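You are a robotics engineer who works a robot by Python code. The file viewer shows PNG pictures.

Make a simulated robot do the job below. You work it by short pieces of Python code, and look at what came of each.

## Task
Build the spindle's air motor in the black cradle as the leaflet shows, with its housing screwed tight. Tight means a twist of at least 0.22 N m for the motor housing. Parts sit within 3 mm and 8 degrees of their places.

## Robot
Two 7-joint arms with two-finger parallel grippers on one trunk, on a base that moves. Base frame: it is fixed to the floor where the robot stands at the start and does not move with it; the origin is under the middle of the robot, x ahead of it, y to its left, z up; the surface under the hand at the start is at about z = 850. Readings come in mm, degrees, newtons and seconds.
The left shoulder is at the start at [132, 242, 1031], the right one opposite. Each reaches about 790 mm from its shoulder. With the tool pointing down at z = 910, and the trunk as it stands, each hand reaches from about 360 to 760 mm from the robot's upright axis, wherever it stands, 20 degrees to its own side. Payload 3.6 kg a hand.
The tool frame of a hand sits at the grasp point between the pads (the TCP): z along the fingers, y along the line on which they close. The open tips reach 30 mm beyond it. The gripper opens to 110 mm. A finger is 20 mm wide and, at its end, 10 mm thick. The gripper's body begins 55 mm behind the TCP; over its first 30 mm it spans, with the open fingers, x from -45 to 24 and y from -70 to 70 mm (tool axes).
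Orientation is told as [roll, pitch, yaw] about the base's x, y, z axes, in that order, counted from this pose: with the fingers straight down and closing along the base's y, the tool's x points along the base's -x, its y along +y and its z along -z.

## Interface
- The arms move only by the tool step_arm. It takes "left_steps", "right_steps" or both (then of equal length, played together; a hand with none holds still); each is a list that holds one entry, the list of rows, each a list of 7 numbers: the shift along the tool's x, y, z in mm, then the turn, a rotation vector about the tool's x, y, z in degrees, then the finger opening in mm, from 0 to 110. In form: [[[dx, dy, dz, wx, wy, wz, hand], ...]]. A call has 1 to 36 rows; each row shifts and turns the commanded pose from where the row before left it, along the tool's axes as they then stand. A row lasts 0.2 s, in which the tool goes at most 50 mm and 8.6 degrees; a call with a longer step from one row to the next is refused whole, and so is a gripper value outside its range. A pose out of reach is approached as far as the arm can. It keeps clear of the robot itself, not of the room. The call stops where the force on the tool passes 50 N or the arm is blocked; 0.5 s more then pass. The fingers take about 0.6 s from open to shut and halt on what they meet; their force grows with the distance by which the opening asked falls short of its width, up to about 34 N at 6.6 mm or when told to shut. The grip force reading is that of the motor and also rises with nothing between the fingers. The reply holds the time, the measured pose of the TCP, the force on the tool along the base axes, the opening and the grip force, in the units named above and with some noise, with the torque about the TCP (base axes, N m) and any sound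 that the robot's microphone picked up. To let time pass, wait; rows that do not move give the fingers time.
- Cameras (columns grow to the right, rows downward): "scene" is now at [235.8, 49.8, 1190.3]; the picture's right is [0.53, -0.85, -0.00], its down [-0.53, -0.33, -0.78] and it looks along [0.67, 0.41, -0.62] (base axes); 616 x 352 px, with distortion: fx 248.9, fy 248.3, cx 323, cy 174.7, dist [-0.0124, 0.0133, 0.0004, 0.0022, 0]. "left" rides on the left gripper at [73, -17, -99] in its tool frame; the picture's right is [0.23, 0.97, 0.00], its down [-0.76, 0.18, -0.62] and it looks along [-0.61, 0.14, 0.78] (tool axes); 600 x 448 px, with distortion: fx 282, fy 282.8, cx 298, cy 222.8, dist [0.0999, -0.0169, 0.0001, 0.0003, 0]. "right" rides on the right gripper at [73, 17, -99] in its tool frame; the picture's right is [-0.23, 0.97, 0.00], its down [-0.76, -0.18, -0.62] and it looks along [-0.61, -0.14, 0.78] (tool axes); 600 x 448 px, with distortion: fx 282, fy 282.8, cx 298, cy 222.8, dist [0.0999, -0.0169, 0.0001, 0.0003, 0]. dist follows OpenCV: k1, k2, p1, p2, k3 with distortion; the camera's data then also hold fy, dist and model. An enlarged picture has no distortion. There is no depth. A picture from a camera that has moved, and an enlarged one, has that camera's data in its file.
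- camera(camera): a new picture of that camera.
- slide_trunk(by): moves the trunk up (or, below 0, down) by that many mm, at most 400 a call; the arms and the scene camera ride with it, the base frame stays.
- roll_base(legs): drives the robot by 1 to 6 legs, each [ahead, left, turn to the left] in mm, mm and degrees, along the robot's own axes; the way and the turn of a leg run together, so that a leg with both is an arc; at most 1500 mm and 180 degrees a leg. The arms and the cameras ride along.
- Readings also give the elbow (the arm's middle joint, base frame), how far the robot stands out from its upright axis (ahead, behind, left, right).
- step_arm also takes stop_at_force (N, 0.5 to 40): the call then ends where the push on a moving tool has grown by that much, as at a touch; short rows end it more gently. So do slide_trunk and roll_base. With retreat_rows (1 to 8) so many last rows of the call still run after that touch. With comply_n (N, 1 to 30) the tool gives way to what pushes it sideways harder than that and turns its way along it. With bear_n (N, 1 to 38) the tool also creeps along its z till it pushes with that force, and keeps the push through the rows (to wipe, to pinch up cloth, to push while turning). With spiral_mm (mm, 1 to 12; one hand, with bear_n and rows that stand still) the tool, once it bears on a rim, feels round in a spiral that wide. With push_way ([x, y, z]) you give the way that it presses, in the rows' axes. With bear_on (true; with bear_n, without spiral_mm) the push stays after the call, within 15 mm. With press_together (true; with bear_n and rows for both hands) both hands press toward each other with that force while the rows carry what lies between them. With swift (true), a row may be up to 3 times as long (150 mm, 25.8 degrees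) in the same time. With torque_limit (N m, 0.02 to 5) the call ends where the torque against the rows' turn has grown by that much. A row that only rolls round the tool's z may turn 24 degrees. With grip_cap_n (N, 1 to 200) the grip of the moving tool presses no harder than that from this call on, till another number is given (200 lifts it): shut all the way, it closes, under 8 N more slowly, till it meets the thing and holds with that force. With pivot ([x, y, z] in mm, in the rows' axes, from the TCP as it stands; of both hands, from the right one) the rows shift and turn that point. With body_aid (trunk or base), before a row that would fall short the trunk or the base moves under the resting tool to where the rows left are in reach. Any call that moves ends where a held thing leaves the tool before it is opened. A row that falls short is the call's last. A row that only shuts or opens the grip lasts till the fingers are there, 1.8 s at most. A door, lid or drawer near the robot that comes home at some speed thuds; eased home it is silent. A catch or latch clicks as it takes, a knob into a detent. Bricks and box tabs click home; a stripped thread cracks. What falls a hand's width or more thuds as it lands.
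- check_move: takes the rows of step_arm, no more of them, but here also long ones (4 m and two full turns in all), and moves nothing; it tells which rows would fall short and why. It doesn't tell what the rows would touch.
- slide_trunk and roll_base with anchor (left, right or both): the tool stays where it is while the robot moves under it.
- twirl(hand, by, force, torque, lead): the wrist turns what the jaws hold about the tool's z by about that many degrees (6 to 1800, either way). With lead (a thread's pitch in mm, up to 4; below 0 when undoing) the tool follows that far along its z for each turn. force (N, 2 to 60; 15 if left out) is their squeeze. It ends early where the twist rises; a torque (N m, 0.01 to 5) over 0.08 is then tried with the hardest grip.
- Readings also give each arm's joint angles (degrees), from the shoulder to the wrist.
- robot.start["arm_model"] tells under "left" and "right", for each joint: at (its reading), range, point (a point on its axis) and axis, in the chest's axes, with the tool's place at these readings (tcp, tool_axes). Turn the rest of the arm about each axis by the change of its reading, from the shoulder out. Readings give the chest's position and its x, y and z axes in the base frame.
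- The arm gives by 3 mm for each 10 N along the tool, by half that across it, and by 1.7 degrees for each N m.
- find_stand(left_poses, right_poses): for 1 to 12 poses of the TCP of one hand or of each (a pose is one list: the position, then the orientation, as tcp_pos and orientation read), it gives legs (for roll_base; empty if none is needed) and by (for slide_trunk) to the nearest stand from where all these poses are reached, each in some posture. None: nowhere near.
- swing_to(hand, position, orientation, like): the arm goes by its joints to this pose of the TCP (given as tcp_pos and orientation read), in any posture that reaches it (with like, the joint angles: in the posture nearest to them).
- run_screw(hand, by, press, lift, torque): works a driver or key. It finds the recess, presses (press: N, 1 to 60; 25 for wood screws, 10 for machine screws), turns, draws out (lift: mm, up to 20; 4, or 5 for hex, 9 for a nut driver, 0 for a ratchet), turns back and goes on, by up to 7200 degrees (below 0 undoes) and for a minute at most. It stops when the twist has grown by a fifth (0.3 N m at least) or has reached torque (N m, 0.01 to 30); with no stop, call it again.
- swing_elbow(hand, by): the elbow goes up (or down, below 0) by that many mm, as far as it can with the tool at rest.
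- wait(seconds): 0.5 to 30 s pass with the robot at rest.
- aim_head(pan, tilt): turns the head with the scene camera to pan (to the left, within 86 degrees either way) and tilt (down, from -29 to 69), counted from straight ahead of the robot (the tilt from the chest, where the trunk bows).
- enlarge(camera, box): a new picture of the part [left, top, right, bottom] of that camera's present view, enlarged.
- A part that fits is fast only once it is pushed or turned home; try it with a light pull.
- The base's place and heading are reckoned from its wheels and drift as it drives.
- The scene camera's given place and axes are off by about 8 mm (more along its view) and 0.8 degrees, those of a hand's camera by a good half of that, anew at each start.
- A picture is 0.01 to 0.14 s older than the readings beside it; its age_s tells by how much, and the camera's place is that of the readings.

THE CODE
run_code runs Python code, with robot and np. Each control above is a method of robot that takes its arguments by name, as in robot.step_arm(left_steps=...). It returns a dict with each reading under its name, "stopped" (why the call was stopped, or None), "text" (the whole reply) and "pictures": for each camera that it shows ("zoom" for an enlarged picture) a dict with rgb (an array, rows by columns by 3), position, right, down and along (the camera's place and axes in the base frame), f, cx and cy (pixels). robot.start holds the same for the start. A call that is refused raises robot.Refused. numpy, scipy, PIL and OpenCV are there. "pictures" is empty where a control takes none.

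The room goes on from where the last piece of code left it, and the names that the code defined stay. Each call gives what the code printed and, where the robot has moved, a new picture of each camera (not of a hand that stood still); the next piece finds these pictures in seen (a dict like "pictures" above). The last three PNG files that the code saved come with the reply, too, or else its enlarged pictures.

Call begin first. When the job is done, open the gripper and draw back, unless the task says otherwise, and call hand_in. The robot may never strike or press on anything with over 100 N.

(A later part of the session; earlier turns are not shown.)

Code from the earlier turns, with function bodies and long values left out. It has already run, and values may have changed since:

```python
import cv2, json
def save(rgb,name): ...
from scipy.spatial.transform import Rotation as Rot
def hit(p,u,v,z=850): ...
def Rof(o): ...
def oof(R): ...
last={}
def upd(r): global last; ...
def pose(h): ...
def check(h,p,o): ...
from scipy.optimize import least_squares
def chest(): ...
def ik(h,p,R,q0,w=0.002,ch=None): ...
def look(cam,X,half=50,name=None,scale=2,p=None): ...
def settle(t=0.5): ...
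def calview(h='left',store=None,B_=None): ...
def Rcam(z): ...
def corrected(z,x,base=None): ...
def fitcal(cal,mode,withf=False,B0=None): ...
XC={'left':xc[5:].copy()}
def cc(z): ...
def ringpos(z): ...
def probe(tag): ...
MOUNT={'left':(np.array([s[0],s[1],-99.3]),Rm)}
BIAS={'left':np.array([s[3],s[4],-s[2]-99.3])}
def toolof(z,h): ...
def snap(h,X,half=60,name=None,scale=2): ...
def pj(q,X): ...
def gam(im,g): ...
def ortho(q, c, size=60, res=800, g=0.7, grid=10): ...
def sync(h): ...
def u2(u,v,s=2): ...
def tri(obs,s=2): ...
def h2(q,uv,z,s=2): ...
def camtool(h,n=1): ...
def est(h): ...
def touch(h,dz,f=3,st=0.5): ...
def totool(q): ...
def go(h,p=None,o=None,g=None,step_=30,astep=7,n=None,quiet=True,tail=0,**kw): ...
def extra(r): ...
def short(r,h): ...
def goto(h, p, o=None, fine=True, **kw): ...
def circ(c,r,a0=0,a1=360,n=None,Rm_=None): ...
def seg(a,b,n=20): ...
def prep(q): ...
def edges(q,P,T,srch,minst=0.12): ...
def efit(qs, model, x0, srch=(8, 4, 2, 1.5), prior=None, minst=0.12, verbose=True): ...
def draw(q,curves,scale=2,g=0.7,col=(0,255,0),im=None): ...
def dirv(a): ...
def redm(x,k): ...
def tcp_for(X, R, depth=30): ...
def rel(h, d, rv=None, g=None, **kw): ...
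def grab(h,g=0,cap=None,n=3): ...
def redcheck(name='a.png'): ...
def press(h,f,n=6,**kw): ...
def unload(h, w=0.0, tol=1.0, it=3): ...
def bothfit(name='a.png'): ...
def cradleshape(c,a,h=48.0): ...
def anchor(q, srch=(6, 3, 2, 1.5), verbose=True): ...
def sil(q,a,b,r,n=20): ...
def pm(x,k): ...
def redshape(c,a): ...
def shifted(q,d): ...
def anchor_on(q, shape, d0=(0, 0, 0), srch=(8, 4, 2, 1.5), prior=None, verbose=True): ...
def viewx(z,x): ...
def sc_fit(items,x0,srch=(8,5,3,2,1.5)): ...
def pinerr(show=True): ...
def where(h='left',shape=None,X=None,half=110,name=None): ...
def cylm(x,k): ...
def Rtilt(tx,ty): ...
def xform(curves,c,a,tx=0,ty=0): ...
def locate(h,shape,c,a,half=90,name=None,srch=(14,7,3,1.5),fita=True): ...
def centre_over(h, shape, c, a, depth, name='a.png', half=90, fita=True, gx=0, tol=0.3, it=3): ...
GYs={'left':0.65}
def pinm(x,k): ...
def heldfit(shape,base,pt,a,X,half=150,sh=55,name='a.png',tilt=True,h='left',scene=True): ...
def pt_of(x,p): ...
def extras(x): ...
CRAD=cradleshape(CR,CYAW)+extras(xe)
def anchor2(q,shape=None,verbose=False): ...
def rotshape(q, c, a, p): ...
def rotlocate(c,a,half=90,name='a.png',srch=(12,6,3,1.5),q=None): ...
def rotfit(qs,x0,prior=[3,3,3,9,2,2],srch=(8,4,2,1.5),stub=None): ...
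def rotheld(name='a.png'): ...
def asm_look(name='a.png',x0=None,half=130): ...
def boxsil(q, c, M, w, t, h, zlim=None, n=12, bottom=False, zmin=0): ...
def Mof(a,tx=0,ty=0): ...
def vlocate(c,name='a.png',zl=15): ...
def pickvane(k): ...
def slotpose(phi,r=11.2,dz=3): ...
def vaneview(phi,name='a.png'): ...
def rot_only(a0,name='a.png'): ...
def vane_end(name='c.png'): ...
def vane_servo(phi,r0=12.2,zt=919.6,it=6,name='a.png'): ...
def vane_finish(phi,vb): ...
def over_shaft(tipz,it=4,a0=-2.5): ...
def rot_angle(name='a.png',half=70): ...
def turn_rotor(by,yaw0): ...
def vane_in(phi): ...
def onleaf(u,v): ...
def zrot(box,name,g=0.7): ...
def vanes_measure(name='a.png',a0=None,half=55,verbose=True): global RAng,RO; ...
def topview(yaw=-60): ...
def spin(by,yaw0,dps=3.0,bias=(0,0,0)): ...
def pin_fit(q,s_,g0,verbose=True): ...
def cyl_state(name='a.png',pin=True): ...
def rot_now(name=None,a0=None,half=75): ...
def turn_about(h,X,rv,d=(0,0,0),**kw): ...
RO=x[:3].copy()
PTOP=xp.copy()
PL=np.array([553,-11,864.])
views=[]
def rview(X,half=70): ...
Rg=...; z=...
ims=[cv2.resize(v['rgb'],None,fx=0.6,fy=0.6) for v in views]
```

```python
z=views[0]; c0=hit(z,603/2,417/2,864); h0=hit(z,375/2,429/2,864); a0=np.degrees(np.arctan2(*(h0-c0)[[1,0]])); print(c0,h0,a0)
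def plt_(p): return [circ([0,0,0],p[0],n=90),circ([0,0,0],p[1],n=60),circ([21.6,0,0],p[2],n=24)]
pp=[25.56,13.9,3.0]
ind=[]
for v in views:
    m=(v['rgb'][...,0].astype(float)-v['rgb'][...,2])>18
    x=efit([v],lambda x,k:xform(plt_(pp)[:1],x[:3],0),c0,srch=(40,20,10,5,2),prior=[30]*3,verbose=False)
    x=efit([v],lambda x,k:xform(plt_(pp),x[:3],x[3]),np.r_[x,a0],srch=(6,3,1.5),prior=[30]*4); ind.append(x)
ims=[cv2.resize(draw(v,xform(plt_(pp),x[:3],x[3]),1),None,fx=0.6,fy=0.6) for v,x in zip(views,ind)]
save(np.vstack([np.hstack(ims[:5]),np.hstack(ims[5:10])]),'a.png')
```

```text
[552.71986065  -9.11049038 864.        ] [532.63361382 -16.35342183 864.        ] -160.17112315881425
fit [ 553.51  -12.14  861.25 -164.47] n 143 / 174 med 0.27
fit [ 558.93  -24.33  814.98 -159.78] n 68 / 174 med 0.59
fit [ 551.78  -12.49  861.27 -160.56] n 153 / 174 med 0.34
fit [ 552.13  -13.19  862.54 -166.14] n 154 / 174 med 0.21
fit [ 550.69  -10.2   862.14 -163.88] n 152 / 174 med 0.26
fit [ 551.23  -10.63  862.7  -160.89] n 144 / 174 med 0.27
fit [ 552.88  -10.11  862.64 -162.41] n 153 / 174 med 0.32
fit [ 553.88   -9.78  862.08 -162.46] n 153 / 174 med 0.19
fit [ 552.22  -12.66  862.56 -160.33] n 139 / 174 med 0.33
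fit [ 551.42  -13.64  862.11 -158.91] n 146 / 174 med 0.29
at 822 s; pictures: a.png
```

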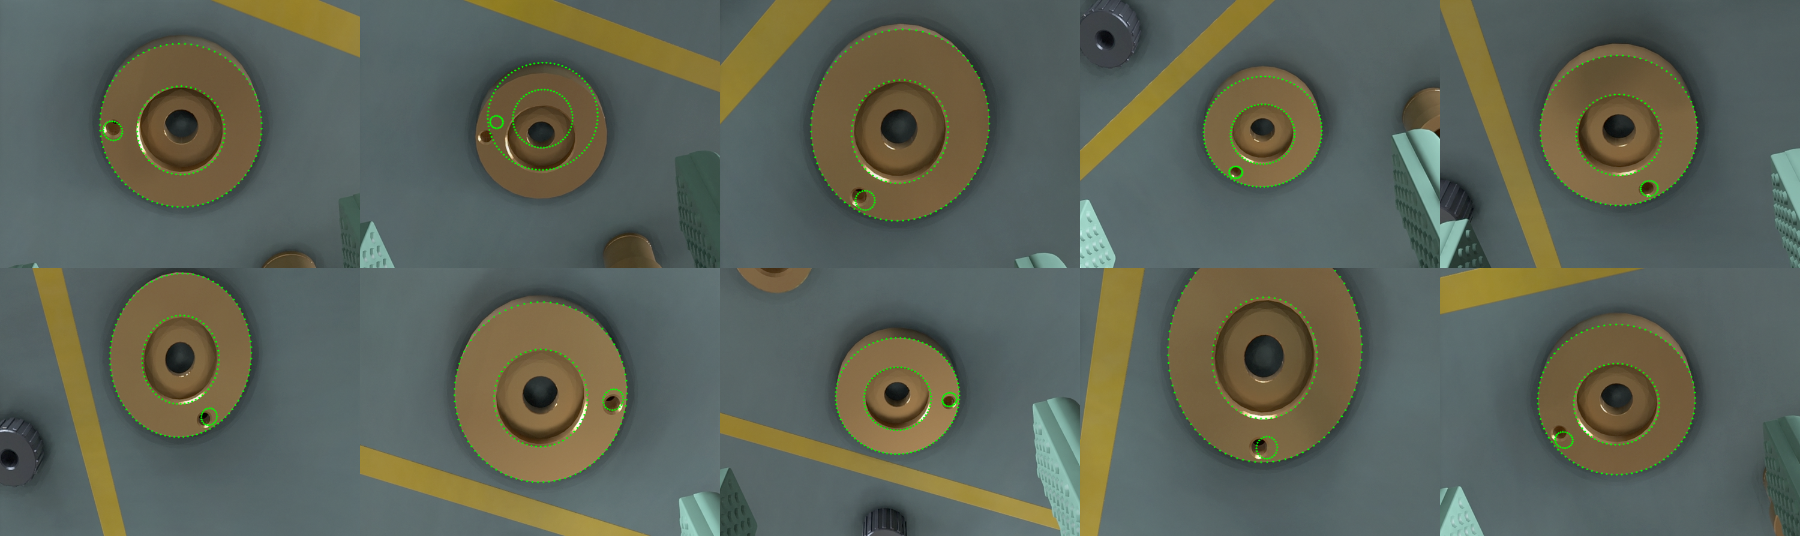

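```python
ok=[i for i in range(10) if i!=1]
def f(v):
    res=[]
    for i in ok:
        z=views[i]; loc=Rcam(z).T@(ind[i][:3]-z['position']); q=corrected(z,v[3:])
        res.append(q['position']+Rcam(q)@loc-v[:3])
    return np.r_[np.concatenate(res),v[3:6]/5*0.5,v[6:]/0.5*0.5]
s=least_squares(f,np.r_[PL,np.zeros(6)]); print(s.x.round(2),s.fun[:27].reshape(-1,3).round(1))
XC['right']=s.x[3:]; PL=s.x[:3].copy()
tm=np.mean([z['tcp'][1].T@(z['position']-z['tcp'][0]) for z in views],0)
Rm=Rot.from_matrix([z['tcp'][1].T@Rcam(z) for z in views]).mean().as_matrix()
print(tm,Rm)
for z in views: 
    print((z['position']-z['tcp'][1]@np.array([73,17,-99.3])-z['tcp'][0]).round(1),end=' ')
```

```text
[553.18 -11.54 863.04   0.1   -0.68  -1.74   0.03   0.19  -0.33] [[ 0.1  1.1 -0.9]
 [-0.   0.2 -0.9]
 [ 0.6 -0.7  0.4]
 [-0.9  0.6 -0. ]
 [-0.2  0.4  0.6]
 [-0.  -0.3  0.5]
 [ 0.7 -0.1 -0.1]
 [ 0.7 -0.7  0.4]
 [-1.  -0.5 -0. ]]
[ 73.33179576  17.24753621 -98.84473957] [[-0.22735749 -0.76160675 -0.60684736]
 [ 0.973811   -0.1772757  -0.14235682]
 [ 0.00084062 -0.62332053  0.78196599]]
[-0.1  3.  -1.1] [ 0.2 -1.1  0.1] [ 0.6 -0.6 -1.9] [ 0.3 -0.   1.1] [-0.7  0.3 -1.5] [ 0.1 -0.2  0.3] [-0.2 -0.6  0.8] [ 0.6 -1.1 -1. ] [ 0.8 -0.2 -0.3] [-0.5  0.3 -1.1]
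at 822 s; pictures: none, as the robot has not moved
```

```python
MOUNT['right']=(np.array([73,17,-99.3]),Rm); BIAS['right']=np.zeros(3); GYs['right']=0.
def plt2(p=(25.56,13.9,13.2,2.25)): return [circ([0,0,0],p[0],n=90),circ([0,0,0],p[1],n=60),circ([21.6,0,-0.7],p[3],n=24)]
PLT=plt2()
Rg=Rof([0,0,-60])
goto('right',PL-Rg@[0,0,50],Rg,g=72,step_=15)
x,P,R=centre_over('right',PLT[:2],PL,-163,40,half=110,fita=False,tol=0.5)
q=snap('right',PL,110); 
x=efit([q],lambda x,k:xform(PLT,x[:3],x[3]),np.r_[x[:3],-163],srch=(6,3,1.5))
save(draw(q,xform(PLT,x[:3],x[3])),'a.png')
s_=snap('scene',PL,45,'b.png')
```

```text
fit [ 553.2   -10.97  862.96 -163.  ] n 138 / 150 med 0.23
 tool [551.84  -9.95 912.23] [  0.25   0.32 -59.78] rel [-1.84  0.45 49.26]
fit [ 554.27  -13.31  862.57 -163.  ] n 140 / 150 med 0.23
 tool [554.01 -14.21 902.79] [  0.14   0.21 -59.83] rel [ 0.5   0.59 40.22]
fit [ 553.74  -12.91  862.61 -163.  ] n 137 / 150 med 0.23
 tool [553.08 -13.23 902.31] [  0.15   0.19 -59.81] rel [-0.19  0.62 39.71]
 left-over [0.63 0.15 0.29]
fit [ 553.76  -12.93  862.56 -165.96] n 163 / 174 med 0.24
at 828 s; pictures: scene, right, a.png, b.png
```

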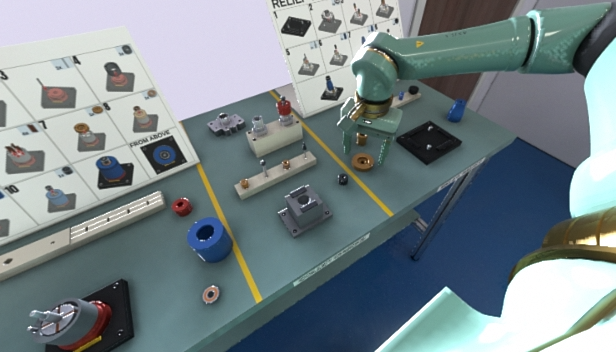

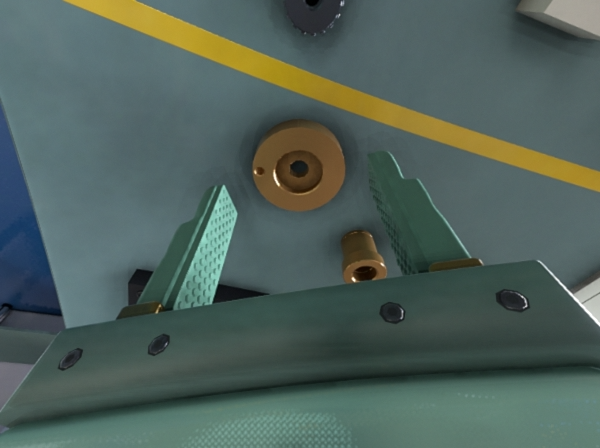

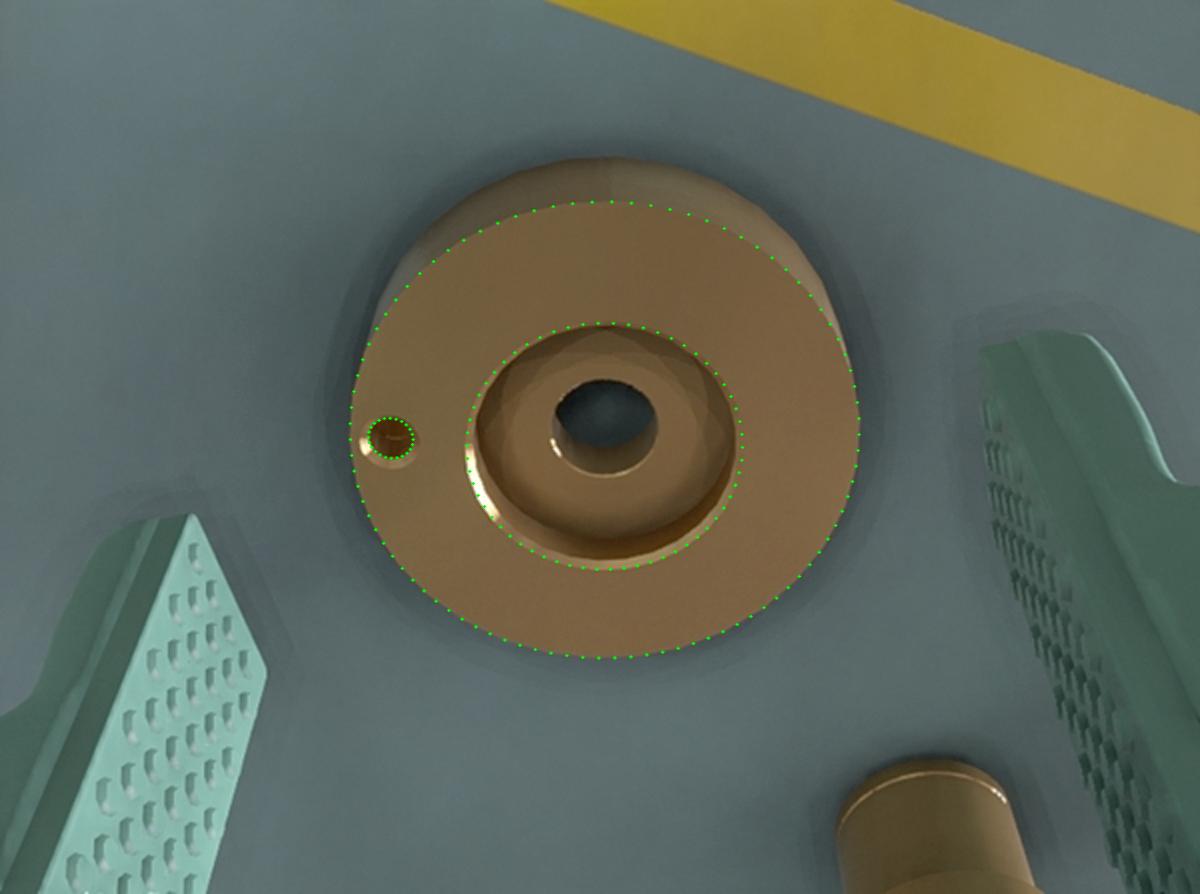

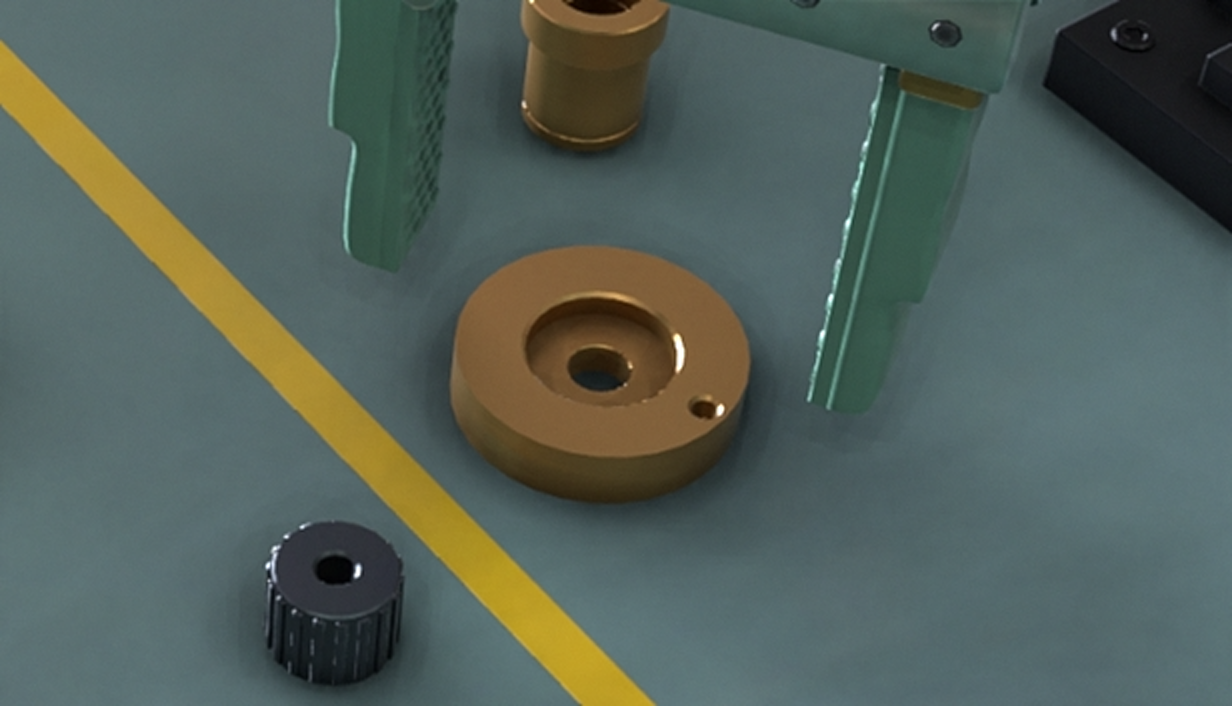

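```python
PA=x[3]
rel('right',[0.5,0.1,-14],step_=5); r=touch('right',5.5,4,0.7); settle()
x,P,R,q=locate('right',PLT,x[:3],PA,120,None)
grab('right',56,n=2); grab('right',0,cap=22); short(settle(),'right')
x,P,R,q=locate('right',PLT,x[:3],PA,120,'a.png')
s_=snap('scene',PL,45,'b.png')
```

```text
fit [ 552.63  -11.75  863.81 -166.14] n 163 / 174 med 0.26
 tool [553.18 -10.4  883.37] [  0.23   0.2  -59.97] rel [-0.96 -1.24 19.56]
right t 831.8 pos [555.1, -11.3, 882.1] ori [0.1, 0.2, -59.8] F [-1.0, -0.3, 0.7] M [0.01, 0.01, 0.01] w 55.9 gf 0.0 stopped: None
right t 832.8 pos [555.0, -11.6, 882.3] ori [0.1, 0.0, -59.9] F [-0.1, 0.0, 0.5] M [-0.05, -0.01, 0.01] w 50.6 gf 20.4 stopped: None
right t 833.3 pos [555.1, -11.5, 882.3] ori [0.1, 0.0, -59.9] F [-0.7, 0.4, 0.1] M [-0.02, -0.01, 0.04] w 50.6 gf 20.4 stopped: None
fit [ 554.08  -12.27  863.05 -166.25] n 164 / 174 med 0.29
 tool [553.94 -11.26 882.36] [  0.18  -0.09 -59.9 ] rel [-0.91 -0.45 19.31]
at 833 s; pictures: scene, right, a.png, b.png
```

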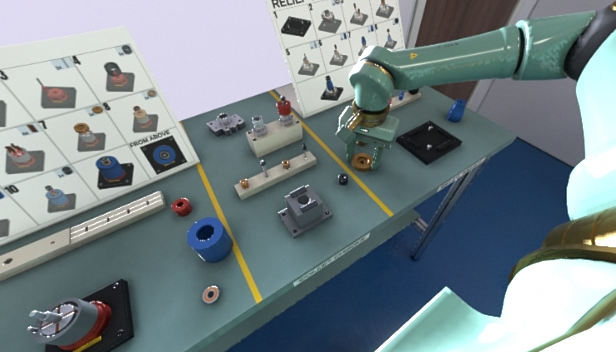

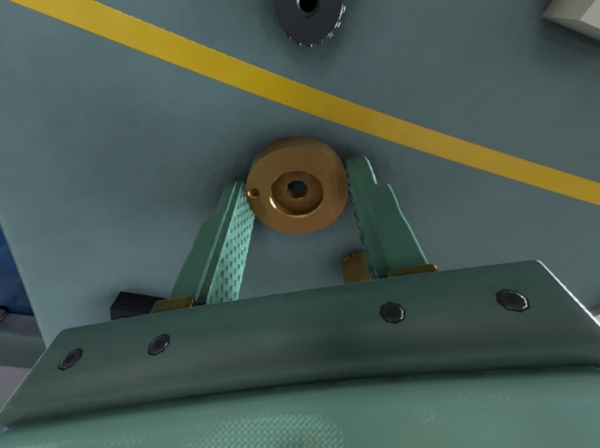

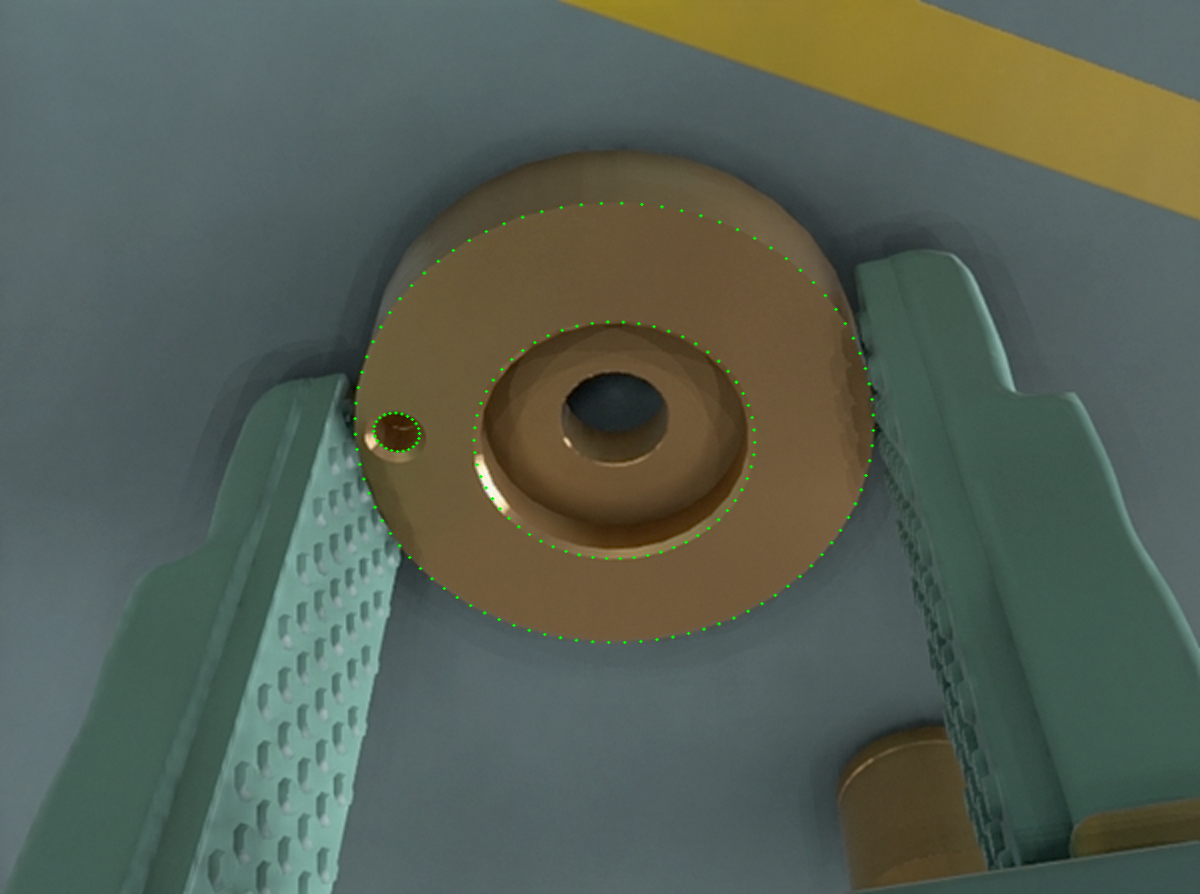

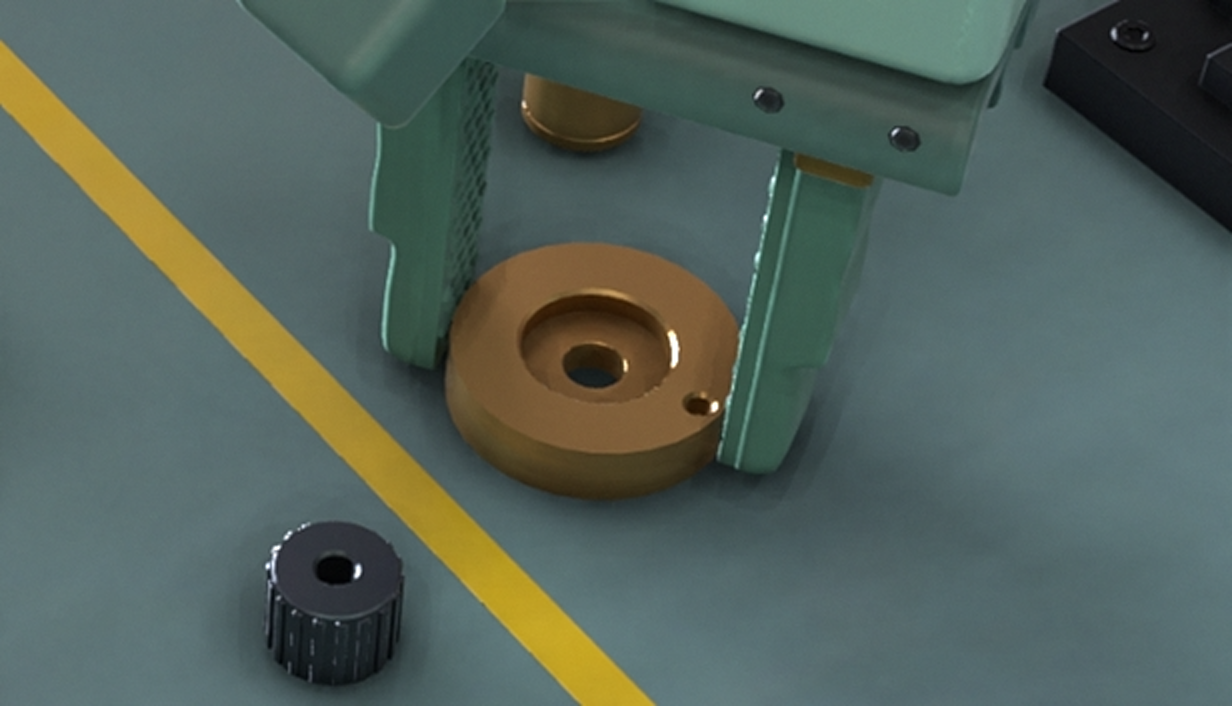

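```python
ptR=R.T@(x[:3]-P)
SP=np.array([482,282,863.5])
print(robot.find_stand(left_poses=[[482,282,883,0,0,-41],[482,282,1000,0,0,-41]],right_poses=[[482,282,883,0,0,-167]])['text'])
rel('right',[0,0,12],step_=4); rel('right',[0,0,100],step_=20); short(settle(),'right')
Rg=Rof([0,0,-167])
print(check('right',[482,282,995],Rg))
```

```text
legs: []
by: 0.0
right t 836.4 pos [554.1, -11.7, 995.0] ori [0.1, -0.1, -59.9] F [-0.6, 0.4, -2.7] M [0.03, -0.02, 0.02] w 50.6 gf 20.2 stopped: None
every row is in reach
at 836 s; pictures: scene, right
```

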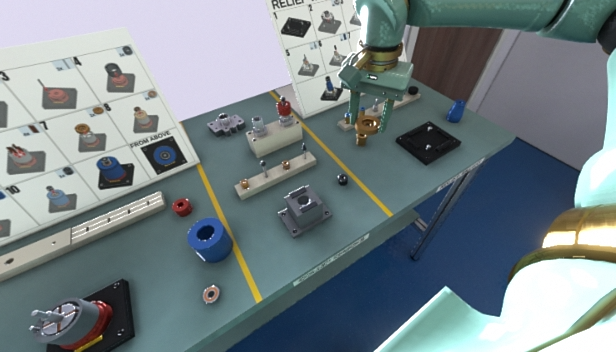

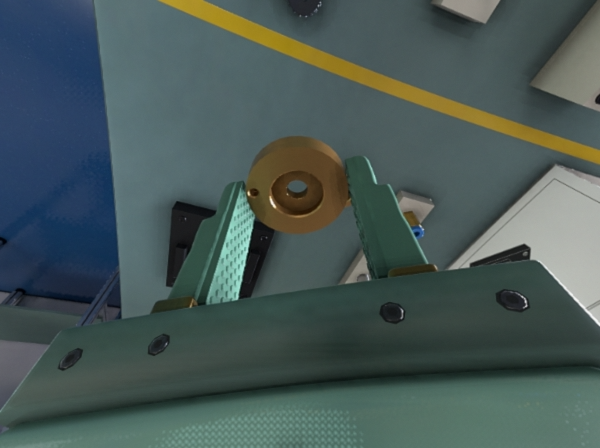

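```python
go('right',[482,282,995],Rg,step_=20,astep=6); 
goto('right',[482,282,935],Rg,step_=15)
upd(robot.aim_head(pan=-10,tilt=52)); print(last['right_joint angles'],last['right_elbow'])
```

```text
[105.1, 23.9, -94.9, 121.1, -121.4, 103.3, 51.2] [480.8, -4.7, 1146.9]
at 845 s; pictures: scene, right
```

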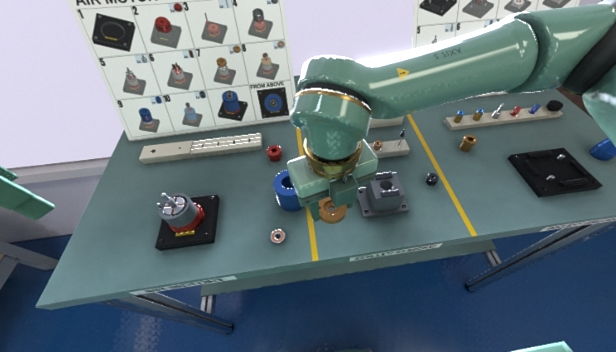

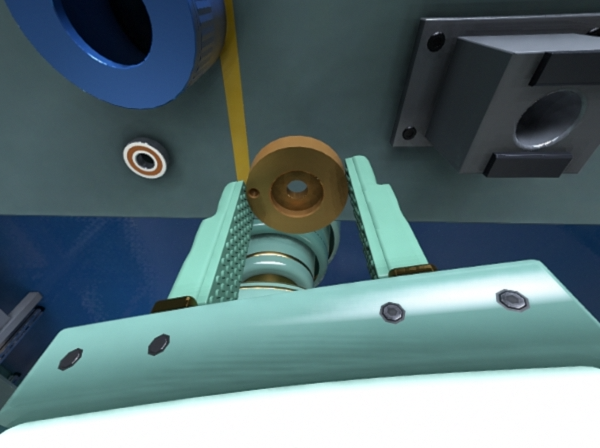

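```python
rel('right',[0,0,-46],step_=10)
r=touch('right',10,4,0.5); short(settle(),'right')
if r.get('stopped'):
    go('right',g=56,n=2); go('right',g=66,n=1); settle()
    rel('right',[0,0,30],step_=8); settle()
    x,P,R,q=locate('right',PLT,[482,282,863],87,110,'a.png')
    rel('right',[0,0,90],step_=25)
```

```text
right t 850.4 pos [480.2, 281.0, 883.4] ori [0.2, 0.2, -167.0] F [-0.7, 0.2, -1.1] M [-0.02, 0.0, -0.01] w 50.6 gf 20.8 stopped: stopped in row 20 (right hand): the force on the tool changed by as mu
right t 850.9 pos [480.3, 281.1, 883.4] ori [0.2, 0.2, -167.0] F [-0.1, 0.0, -1.8] M [0.01, 0.01, -0.03] w 50.6 gf 20.4 stopped: None
fit [480.87 282.76 862.86  86.58] n 160 / 174 med 0.2
 tool [481.81 282.37 912.98] [   0.17    0.06 -167.07] rel [-0.87 -0.74 50.12]
at 856 s; pictures: scene, right, a.png
```

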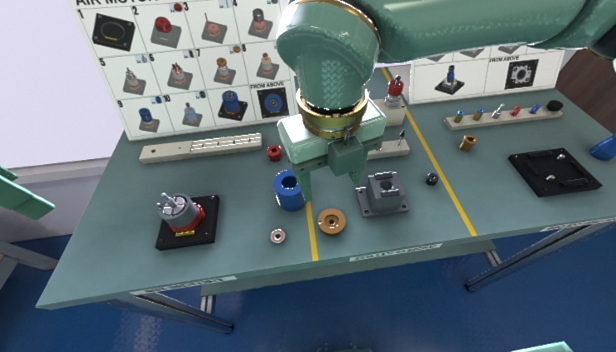

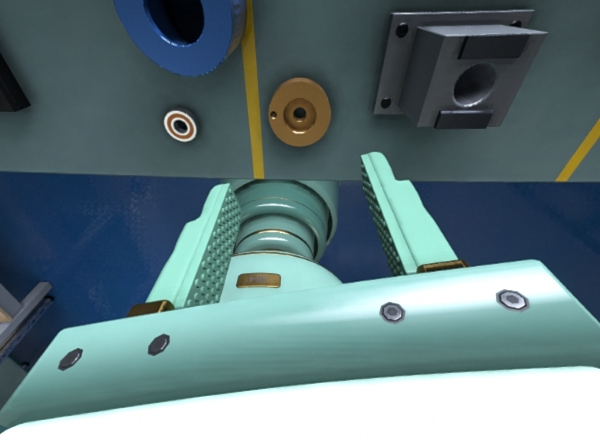

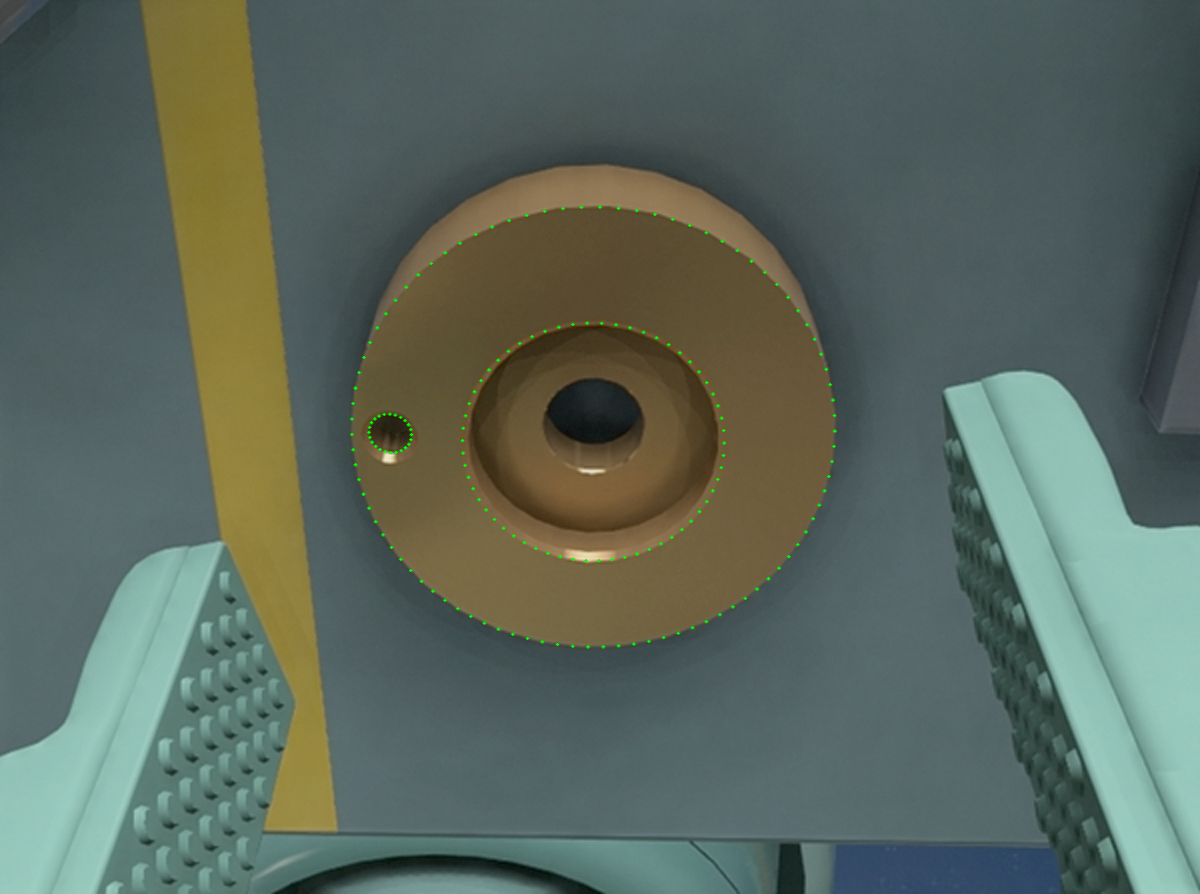

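```python
PL=x[:3].copy()
go('right',[520,-90,1050],[0,0,-70],step_=25,astep=7)
Rg=Rof([0,0,-41])
go('left',[500,480,1040],Rg,g=68,step_=30)
print(check('left',[481,283,1000],Rg))
go('left',[481,283,1000],Rg,step_=30)
print(check('left',[481,283,883],Rg))
goto('left',tcp_for(PL,Rg,60),Rg,step_=20)
x,P,R=centre_over('left',PLT,PL+[0,0,.8],86.6,45,half=110,tol=0.6)
print(last['left_joint angles'])
```

```text
every row is in reach
every row is in reach
  (resync) [ 0.3 -4.  -0.6]
fit [481.79 282.85 863.5   86.23] n 167 / 174 med 0.19
 tool [481.36 284.27 923.1 ] [  0.35  -0.07 -40.78] rel [-1.19 -1.16 59.6 ]
fit [481.29 281.78 862.43  86.27] n 165 / 174 med 0.21
 tool [480.99 280.69 907.48] [  0.26   0.08 -40.73] rel [ 0.42  0.82 45.05]
 left-over [-0.14  0.48 -0.05]
[103.6, 3.1, -98.4, 103.2, 120.1, -98.0, 89.6]
at 868 s; pictures: scene, right, left, a.png
```

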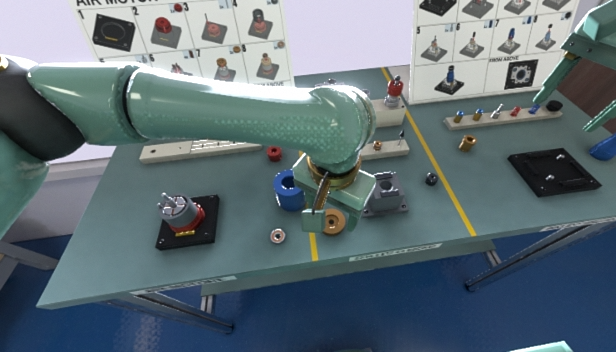

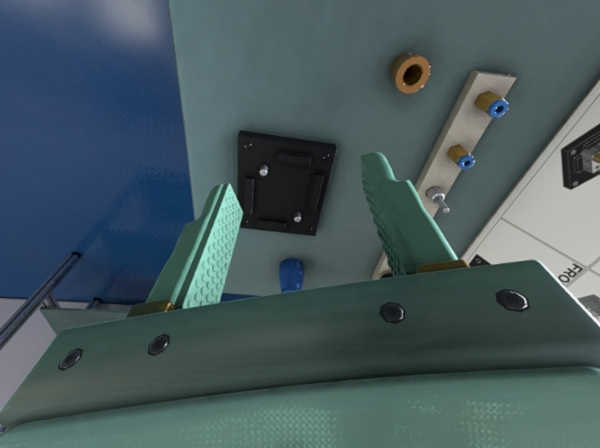

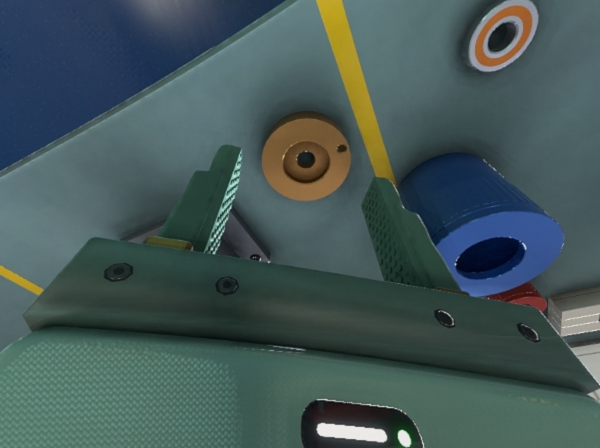

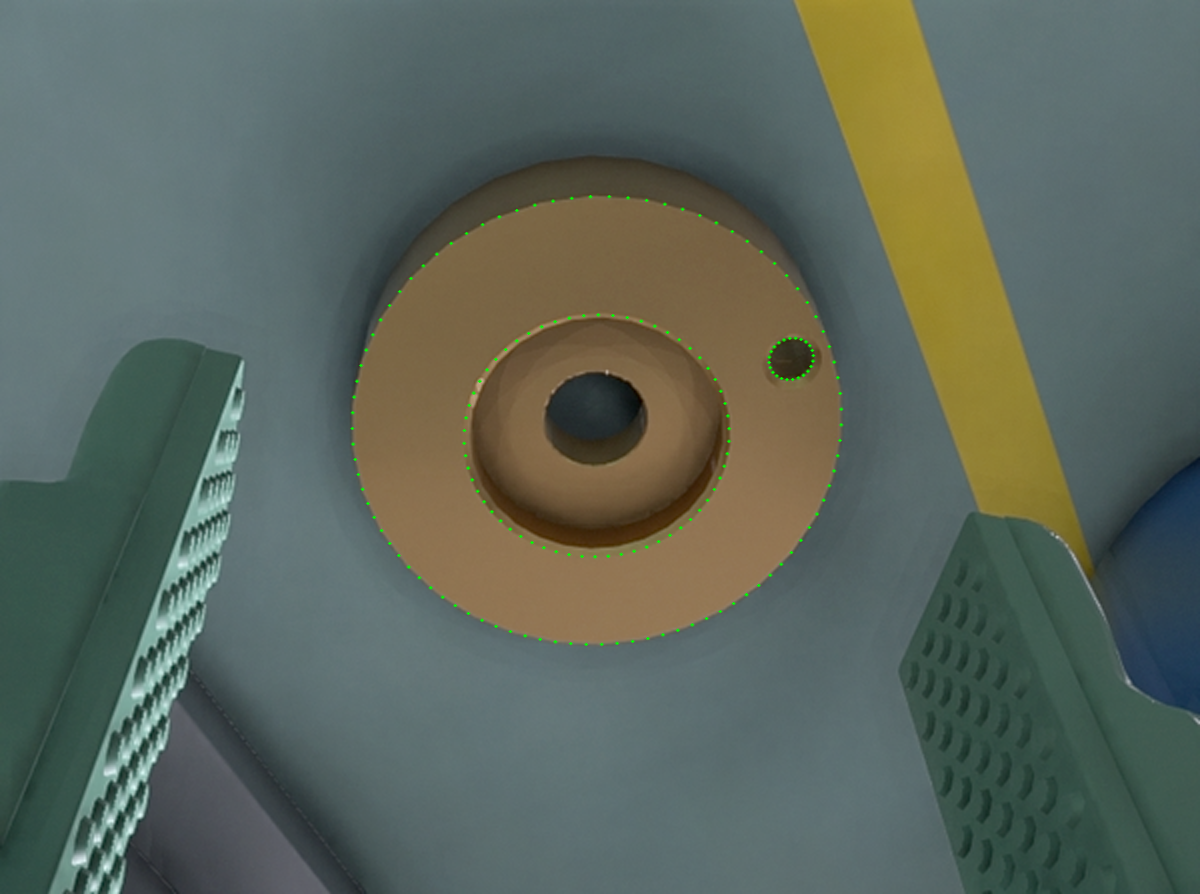

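```python
go('left',g=62,n=1)
rel('left',[-0.1,0.4,-19],step_=5); settle()
x,P,R,q=locate('left',PLT,x[:3],86.3,120,None)
dz=(R.T@(x[:3]-P))[2]-19.8
e=x[:3]-(P+R@[0,0.55,dz+19.8]); print(e,dz)
rel('left',[e[0],e[1],0],n=1); r=touch('left',dz,4,0.7); settle()
x,P,R,q=locate('left',PLT,x[:3],86.3,120,None)
grab('left',55,n=2); grab('left',0,cap=22); short(settle(),'left')
x,P,R,q=locate('left',PLT,x[:3],86.3,120,'a.png')
```

```text
fit [480.68 281.74 864.    86.39] n 168 / 174 med 0.21
 tool [479.9  281.75 890.34] [ -0.01  -0.12 -40.95] rel [-0.54  0.51 26.35]
[ 0.37774662 -0.38551049  0.00109089] 6.550008395590627
fit [480.76 282.27 863.04  86.32] n 168 / 174 med 0.2
 tool [480.16 281.44 882.52] [  0.01  -0.01 -41.  ] rel [ 0.1   1.01 19.48]
left t 874.6 pos [481.0, 281.1, 881.9] ori [0.0, 0.2, -41.0] F [0.0, 0.1, 0.4] M [0.02, 0.02, 0.01] w 55.4 gf 0.1 stopped: None
left t 875.6 pos [480.8, 281.2, 881.9] ori [0.0, 0.1, -41.1] F [1.0, 0.6, 2.4] M [-0.03, 0.0, 0.02] w 50.6 gf 20.5 stopped: None
left t 876.1 pos [480.8, 281.2, 881.9] ori [0.0, 0.1, -41.1] F [1.1, -0.2, 1.4] M [-0.01, -0.03, -0.04] w 50.6 gf 20.6 stopped: None
fit [480.23 281.99 862.97  86.42] n 169 / 174 med 0.21
 tool [480.04 281.53 882.31] [  0.     0.07 -41.  ] rel [ 0.13  0.48 19.34]
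at 876 s; pictures: scene, left, a.png
```

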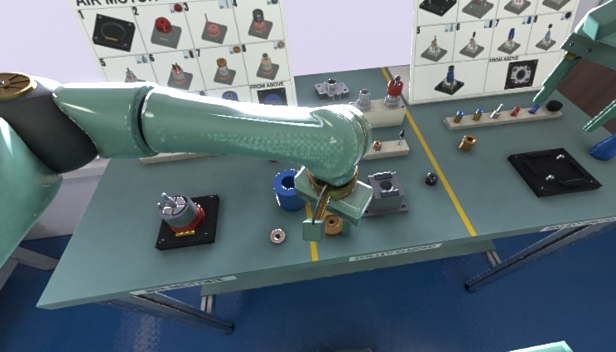

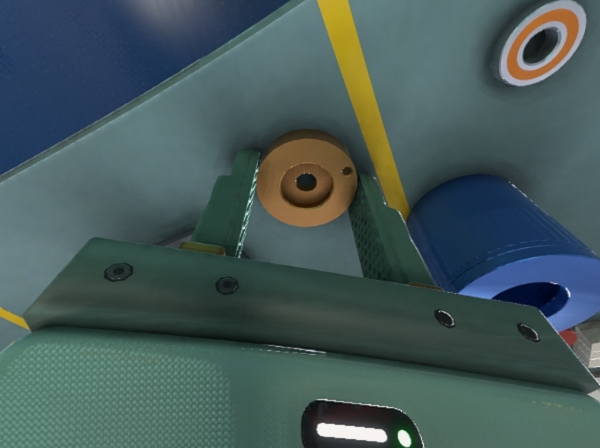

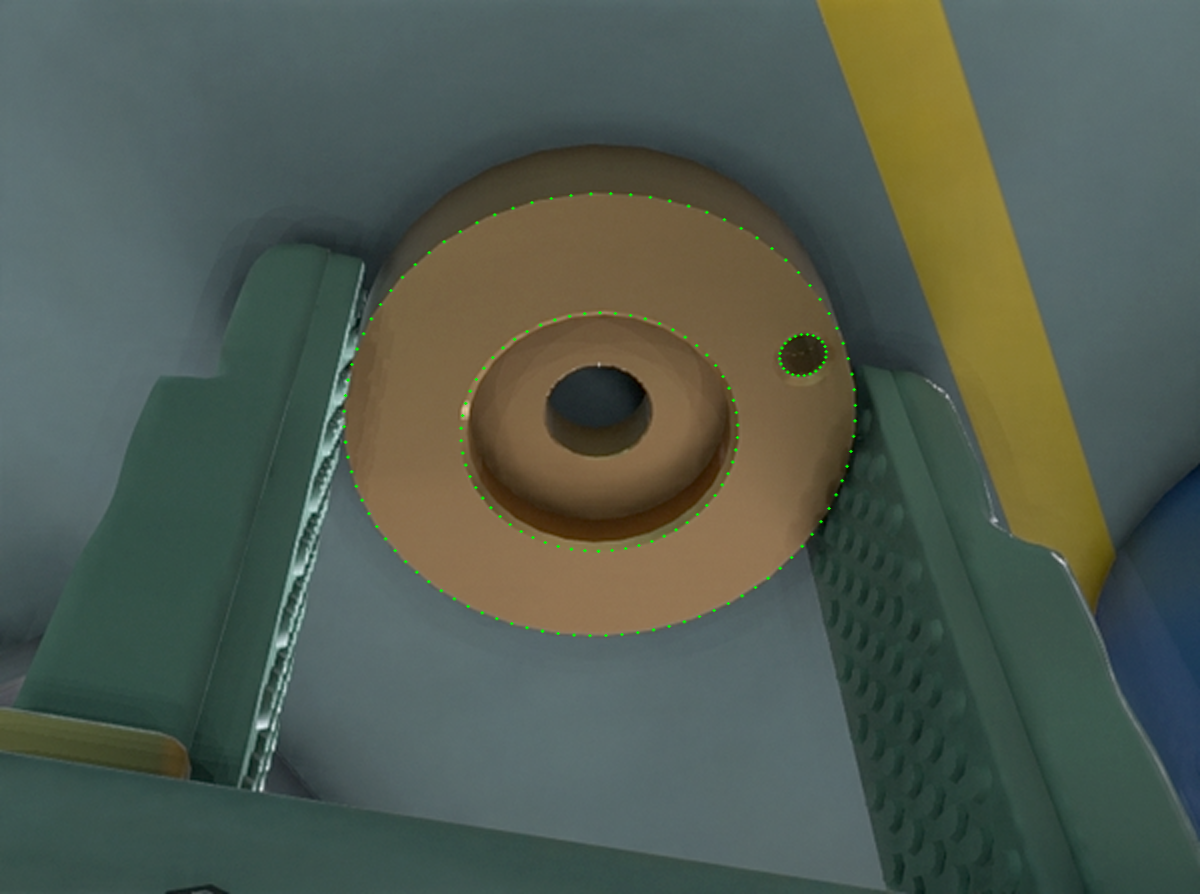

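```python
pt=R.T@(x[:3]-P); pa=x[3]-oof(R)[2]
rel('left',[0,0,12],step_=4); rel('left',[0,0,110],step_=25)
upd(robot.aim_head(pan=30,tilt=48))
Rg=Rof([0,0,87.3-pa])
TG=np.array([RO[0],RO[1],985])
go('left',TG-Rg@pt,Rg,step_=25); goto('left',TG-[0,0,12]-Rg@pt,Rg,step_=6)
x,qs=heldfit(PLT,CRAD,pt,87.3,[530,545,930],half=200,sh=65,name='a.png')
```

```text
fit [529.88 546.25 971.84  87.43  -0.36  -0.48] n 149 / 174 med 0.14
fit [529.82 546.26 971.87  87.43  -0.28  -0.64] n 253 / 348 med 0.27
 in tool [ 0.06  0.44 19.56] tool ori [  0.09  -0.37 -40.09]
at 885 s; pictures: scene, left, a.png
```

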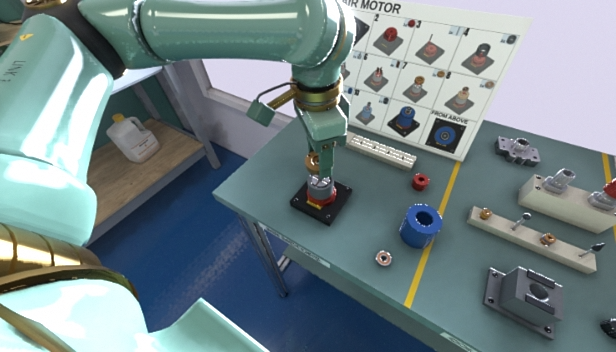

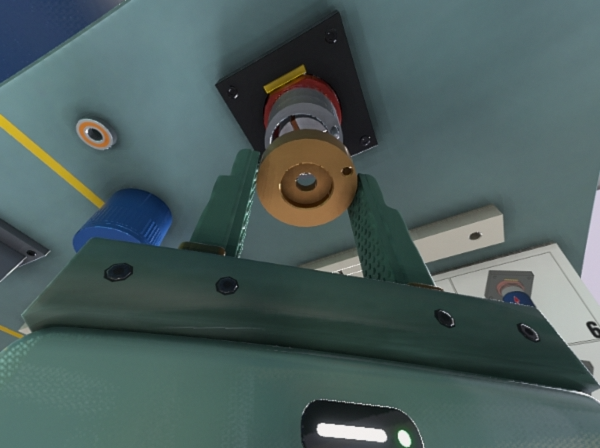

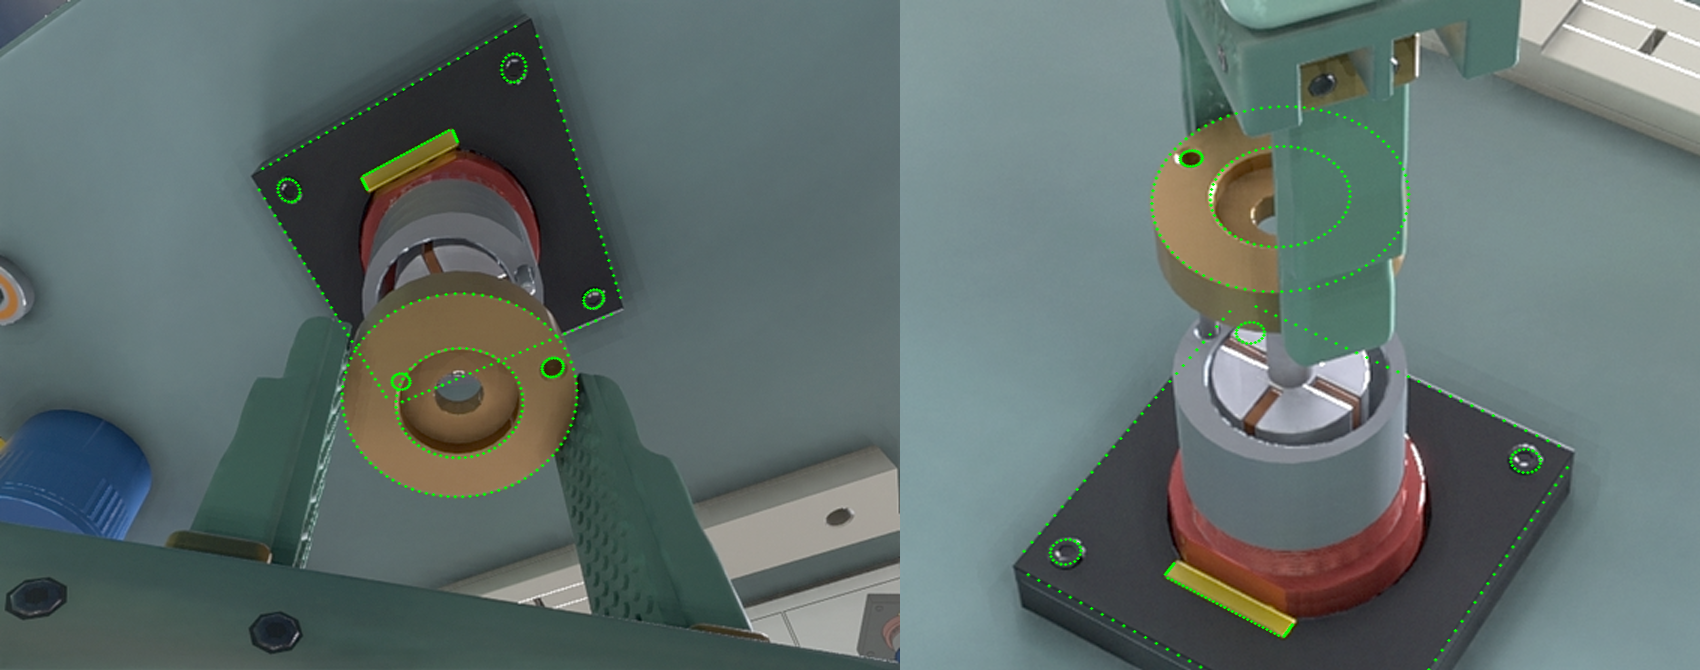

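```python
cb=pt_of(x,[0,0,-12])
turn_about('left',cb,[0.25,0.45,-0.1],np.r_[(RO-cb)[:2],-1],n=3); settle()
r=touch('left',18.5,3,1.0); short(settle(),'left')
x,qs=heldfit(PLT,CRAD,pt,87.3,[530,545,925],half=170,sh=60,name='a.png')
print('centre bottom',pt_of(x,[0,0,-12]).round(2),RO.round(2),'hole bottom',pt_of(x,[21.6,0,-12]).round(2),PTOP.round(2))
```

```text
left t 890.9 pos [528.9, 544.5, 972.5] ori [0.3, 0.1, -40.0] F [0.5, -0.6, -0.3] M [-0.01, 0.03, 0.02] w 50.6 gf 20.3 stopped: None
fit [529.63 544.85 951.89  87.6    0.42   0.11] n 163 / 174 med 0.19
fit [529.58 544.88 951.94  87.61   0.42   0.02] n 282 / 348 med 0.27
 in tool [ 0.23  0.41 19.19] tool ori [  0.32   0.21 -39.94]
centre bottom [529.57 544.97 939.94] [530.08 545.49 917.59] hole bottom [530.47 566.55 940.09] [531.07 566.95 928.  ]
at 891 s; pictures: scene, left, a.png
```

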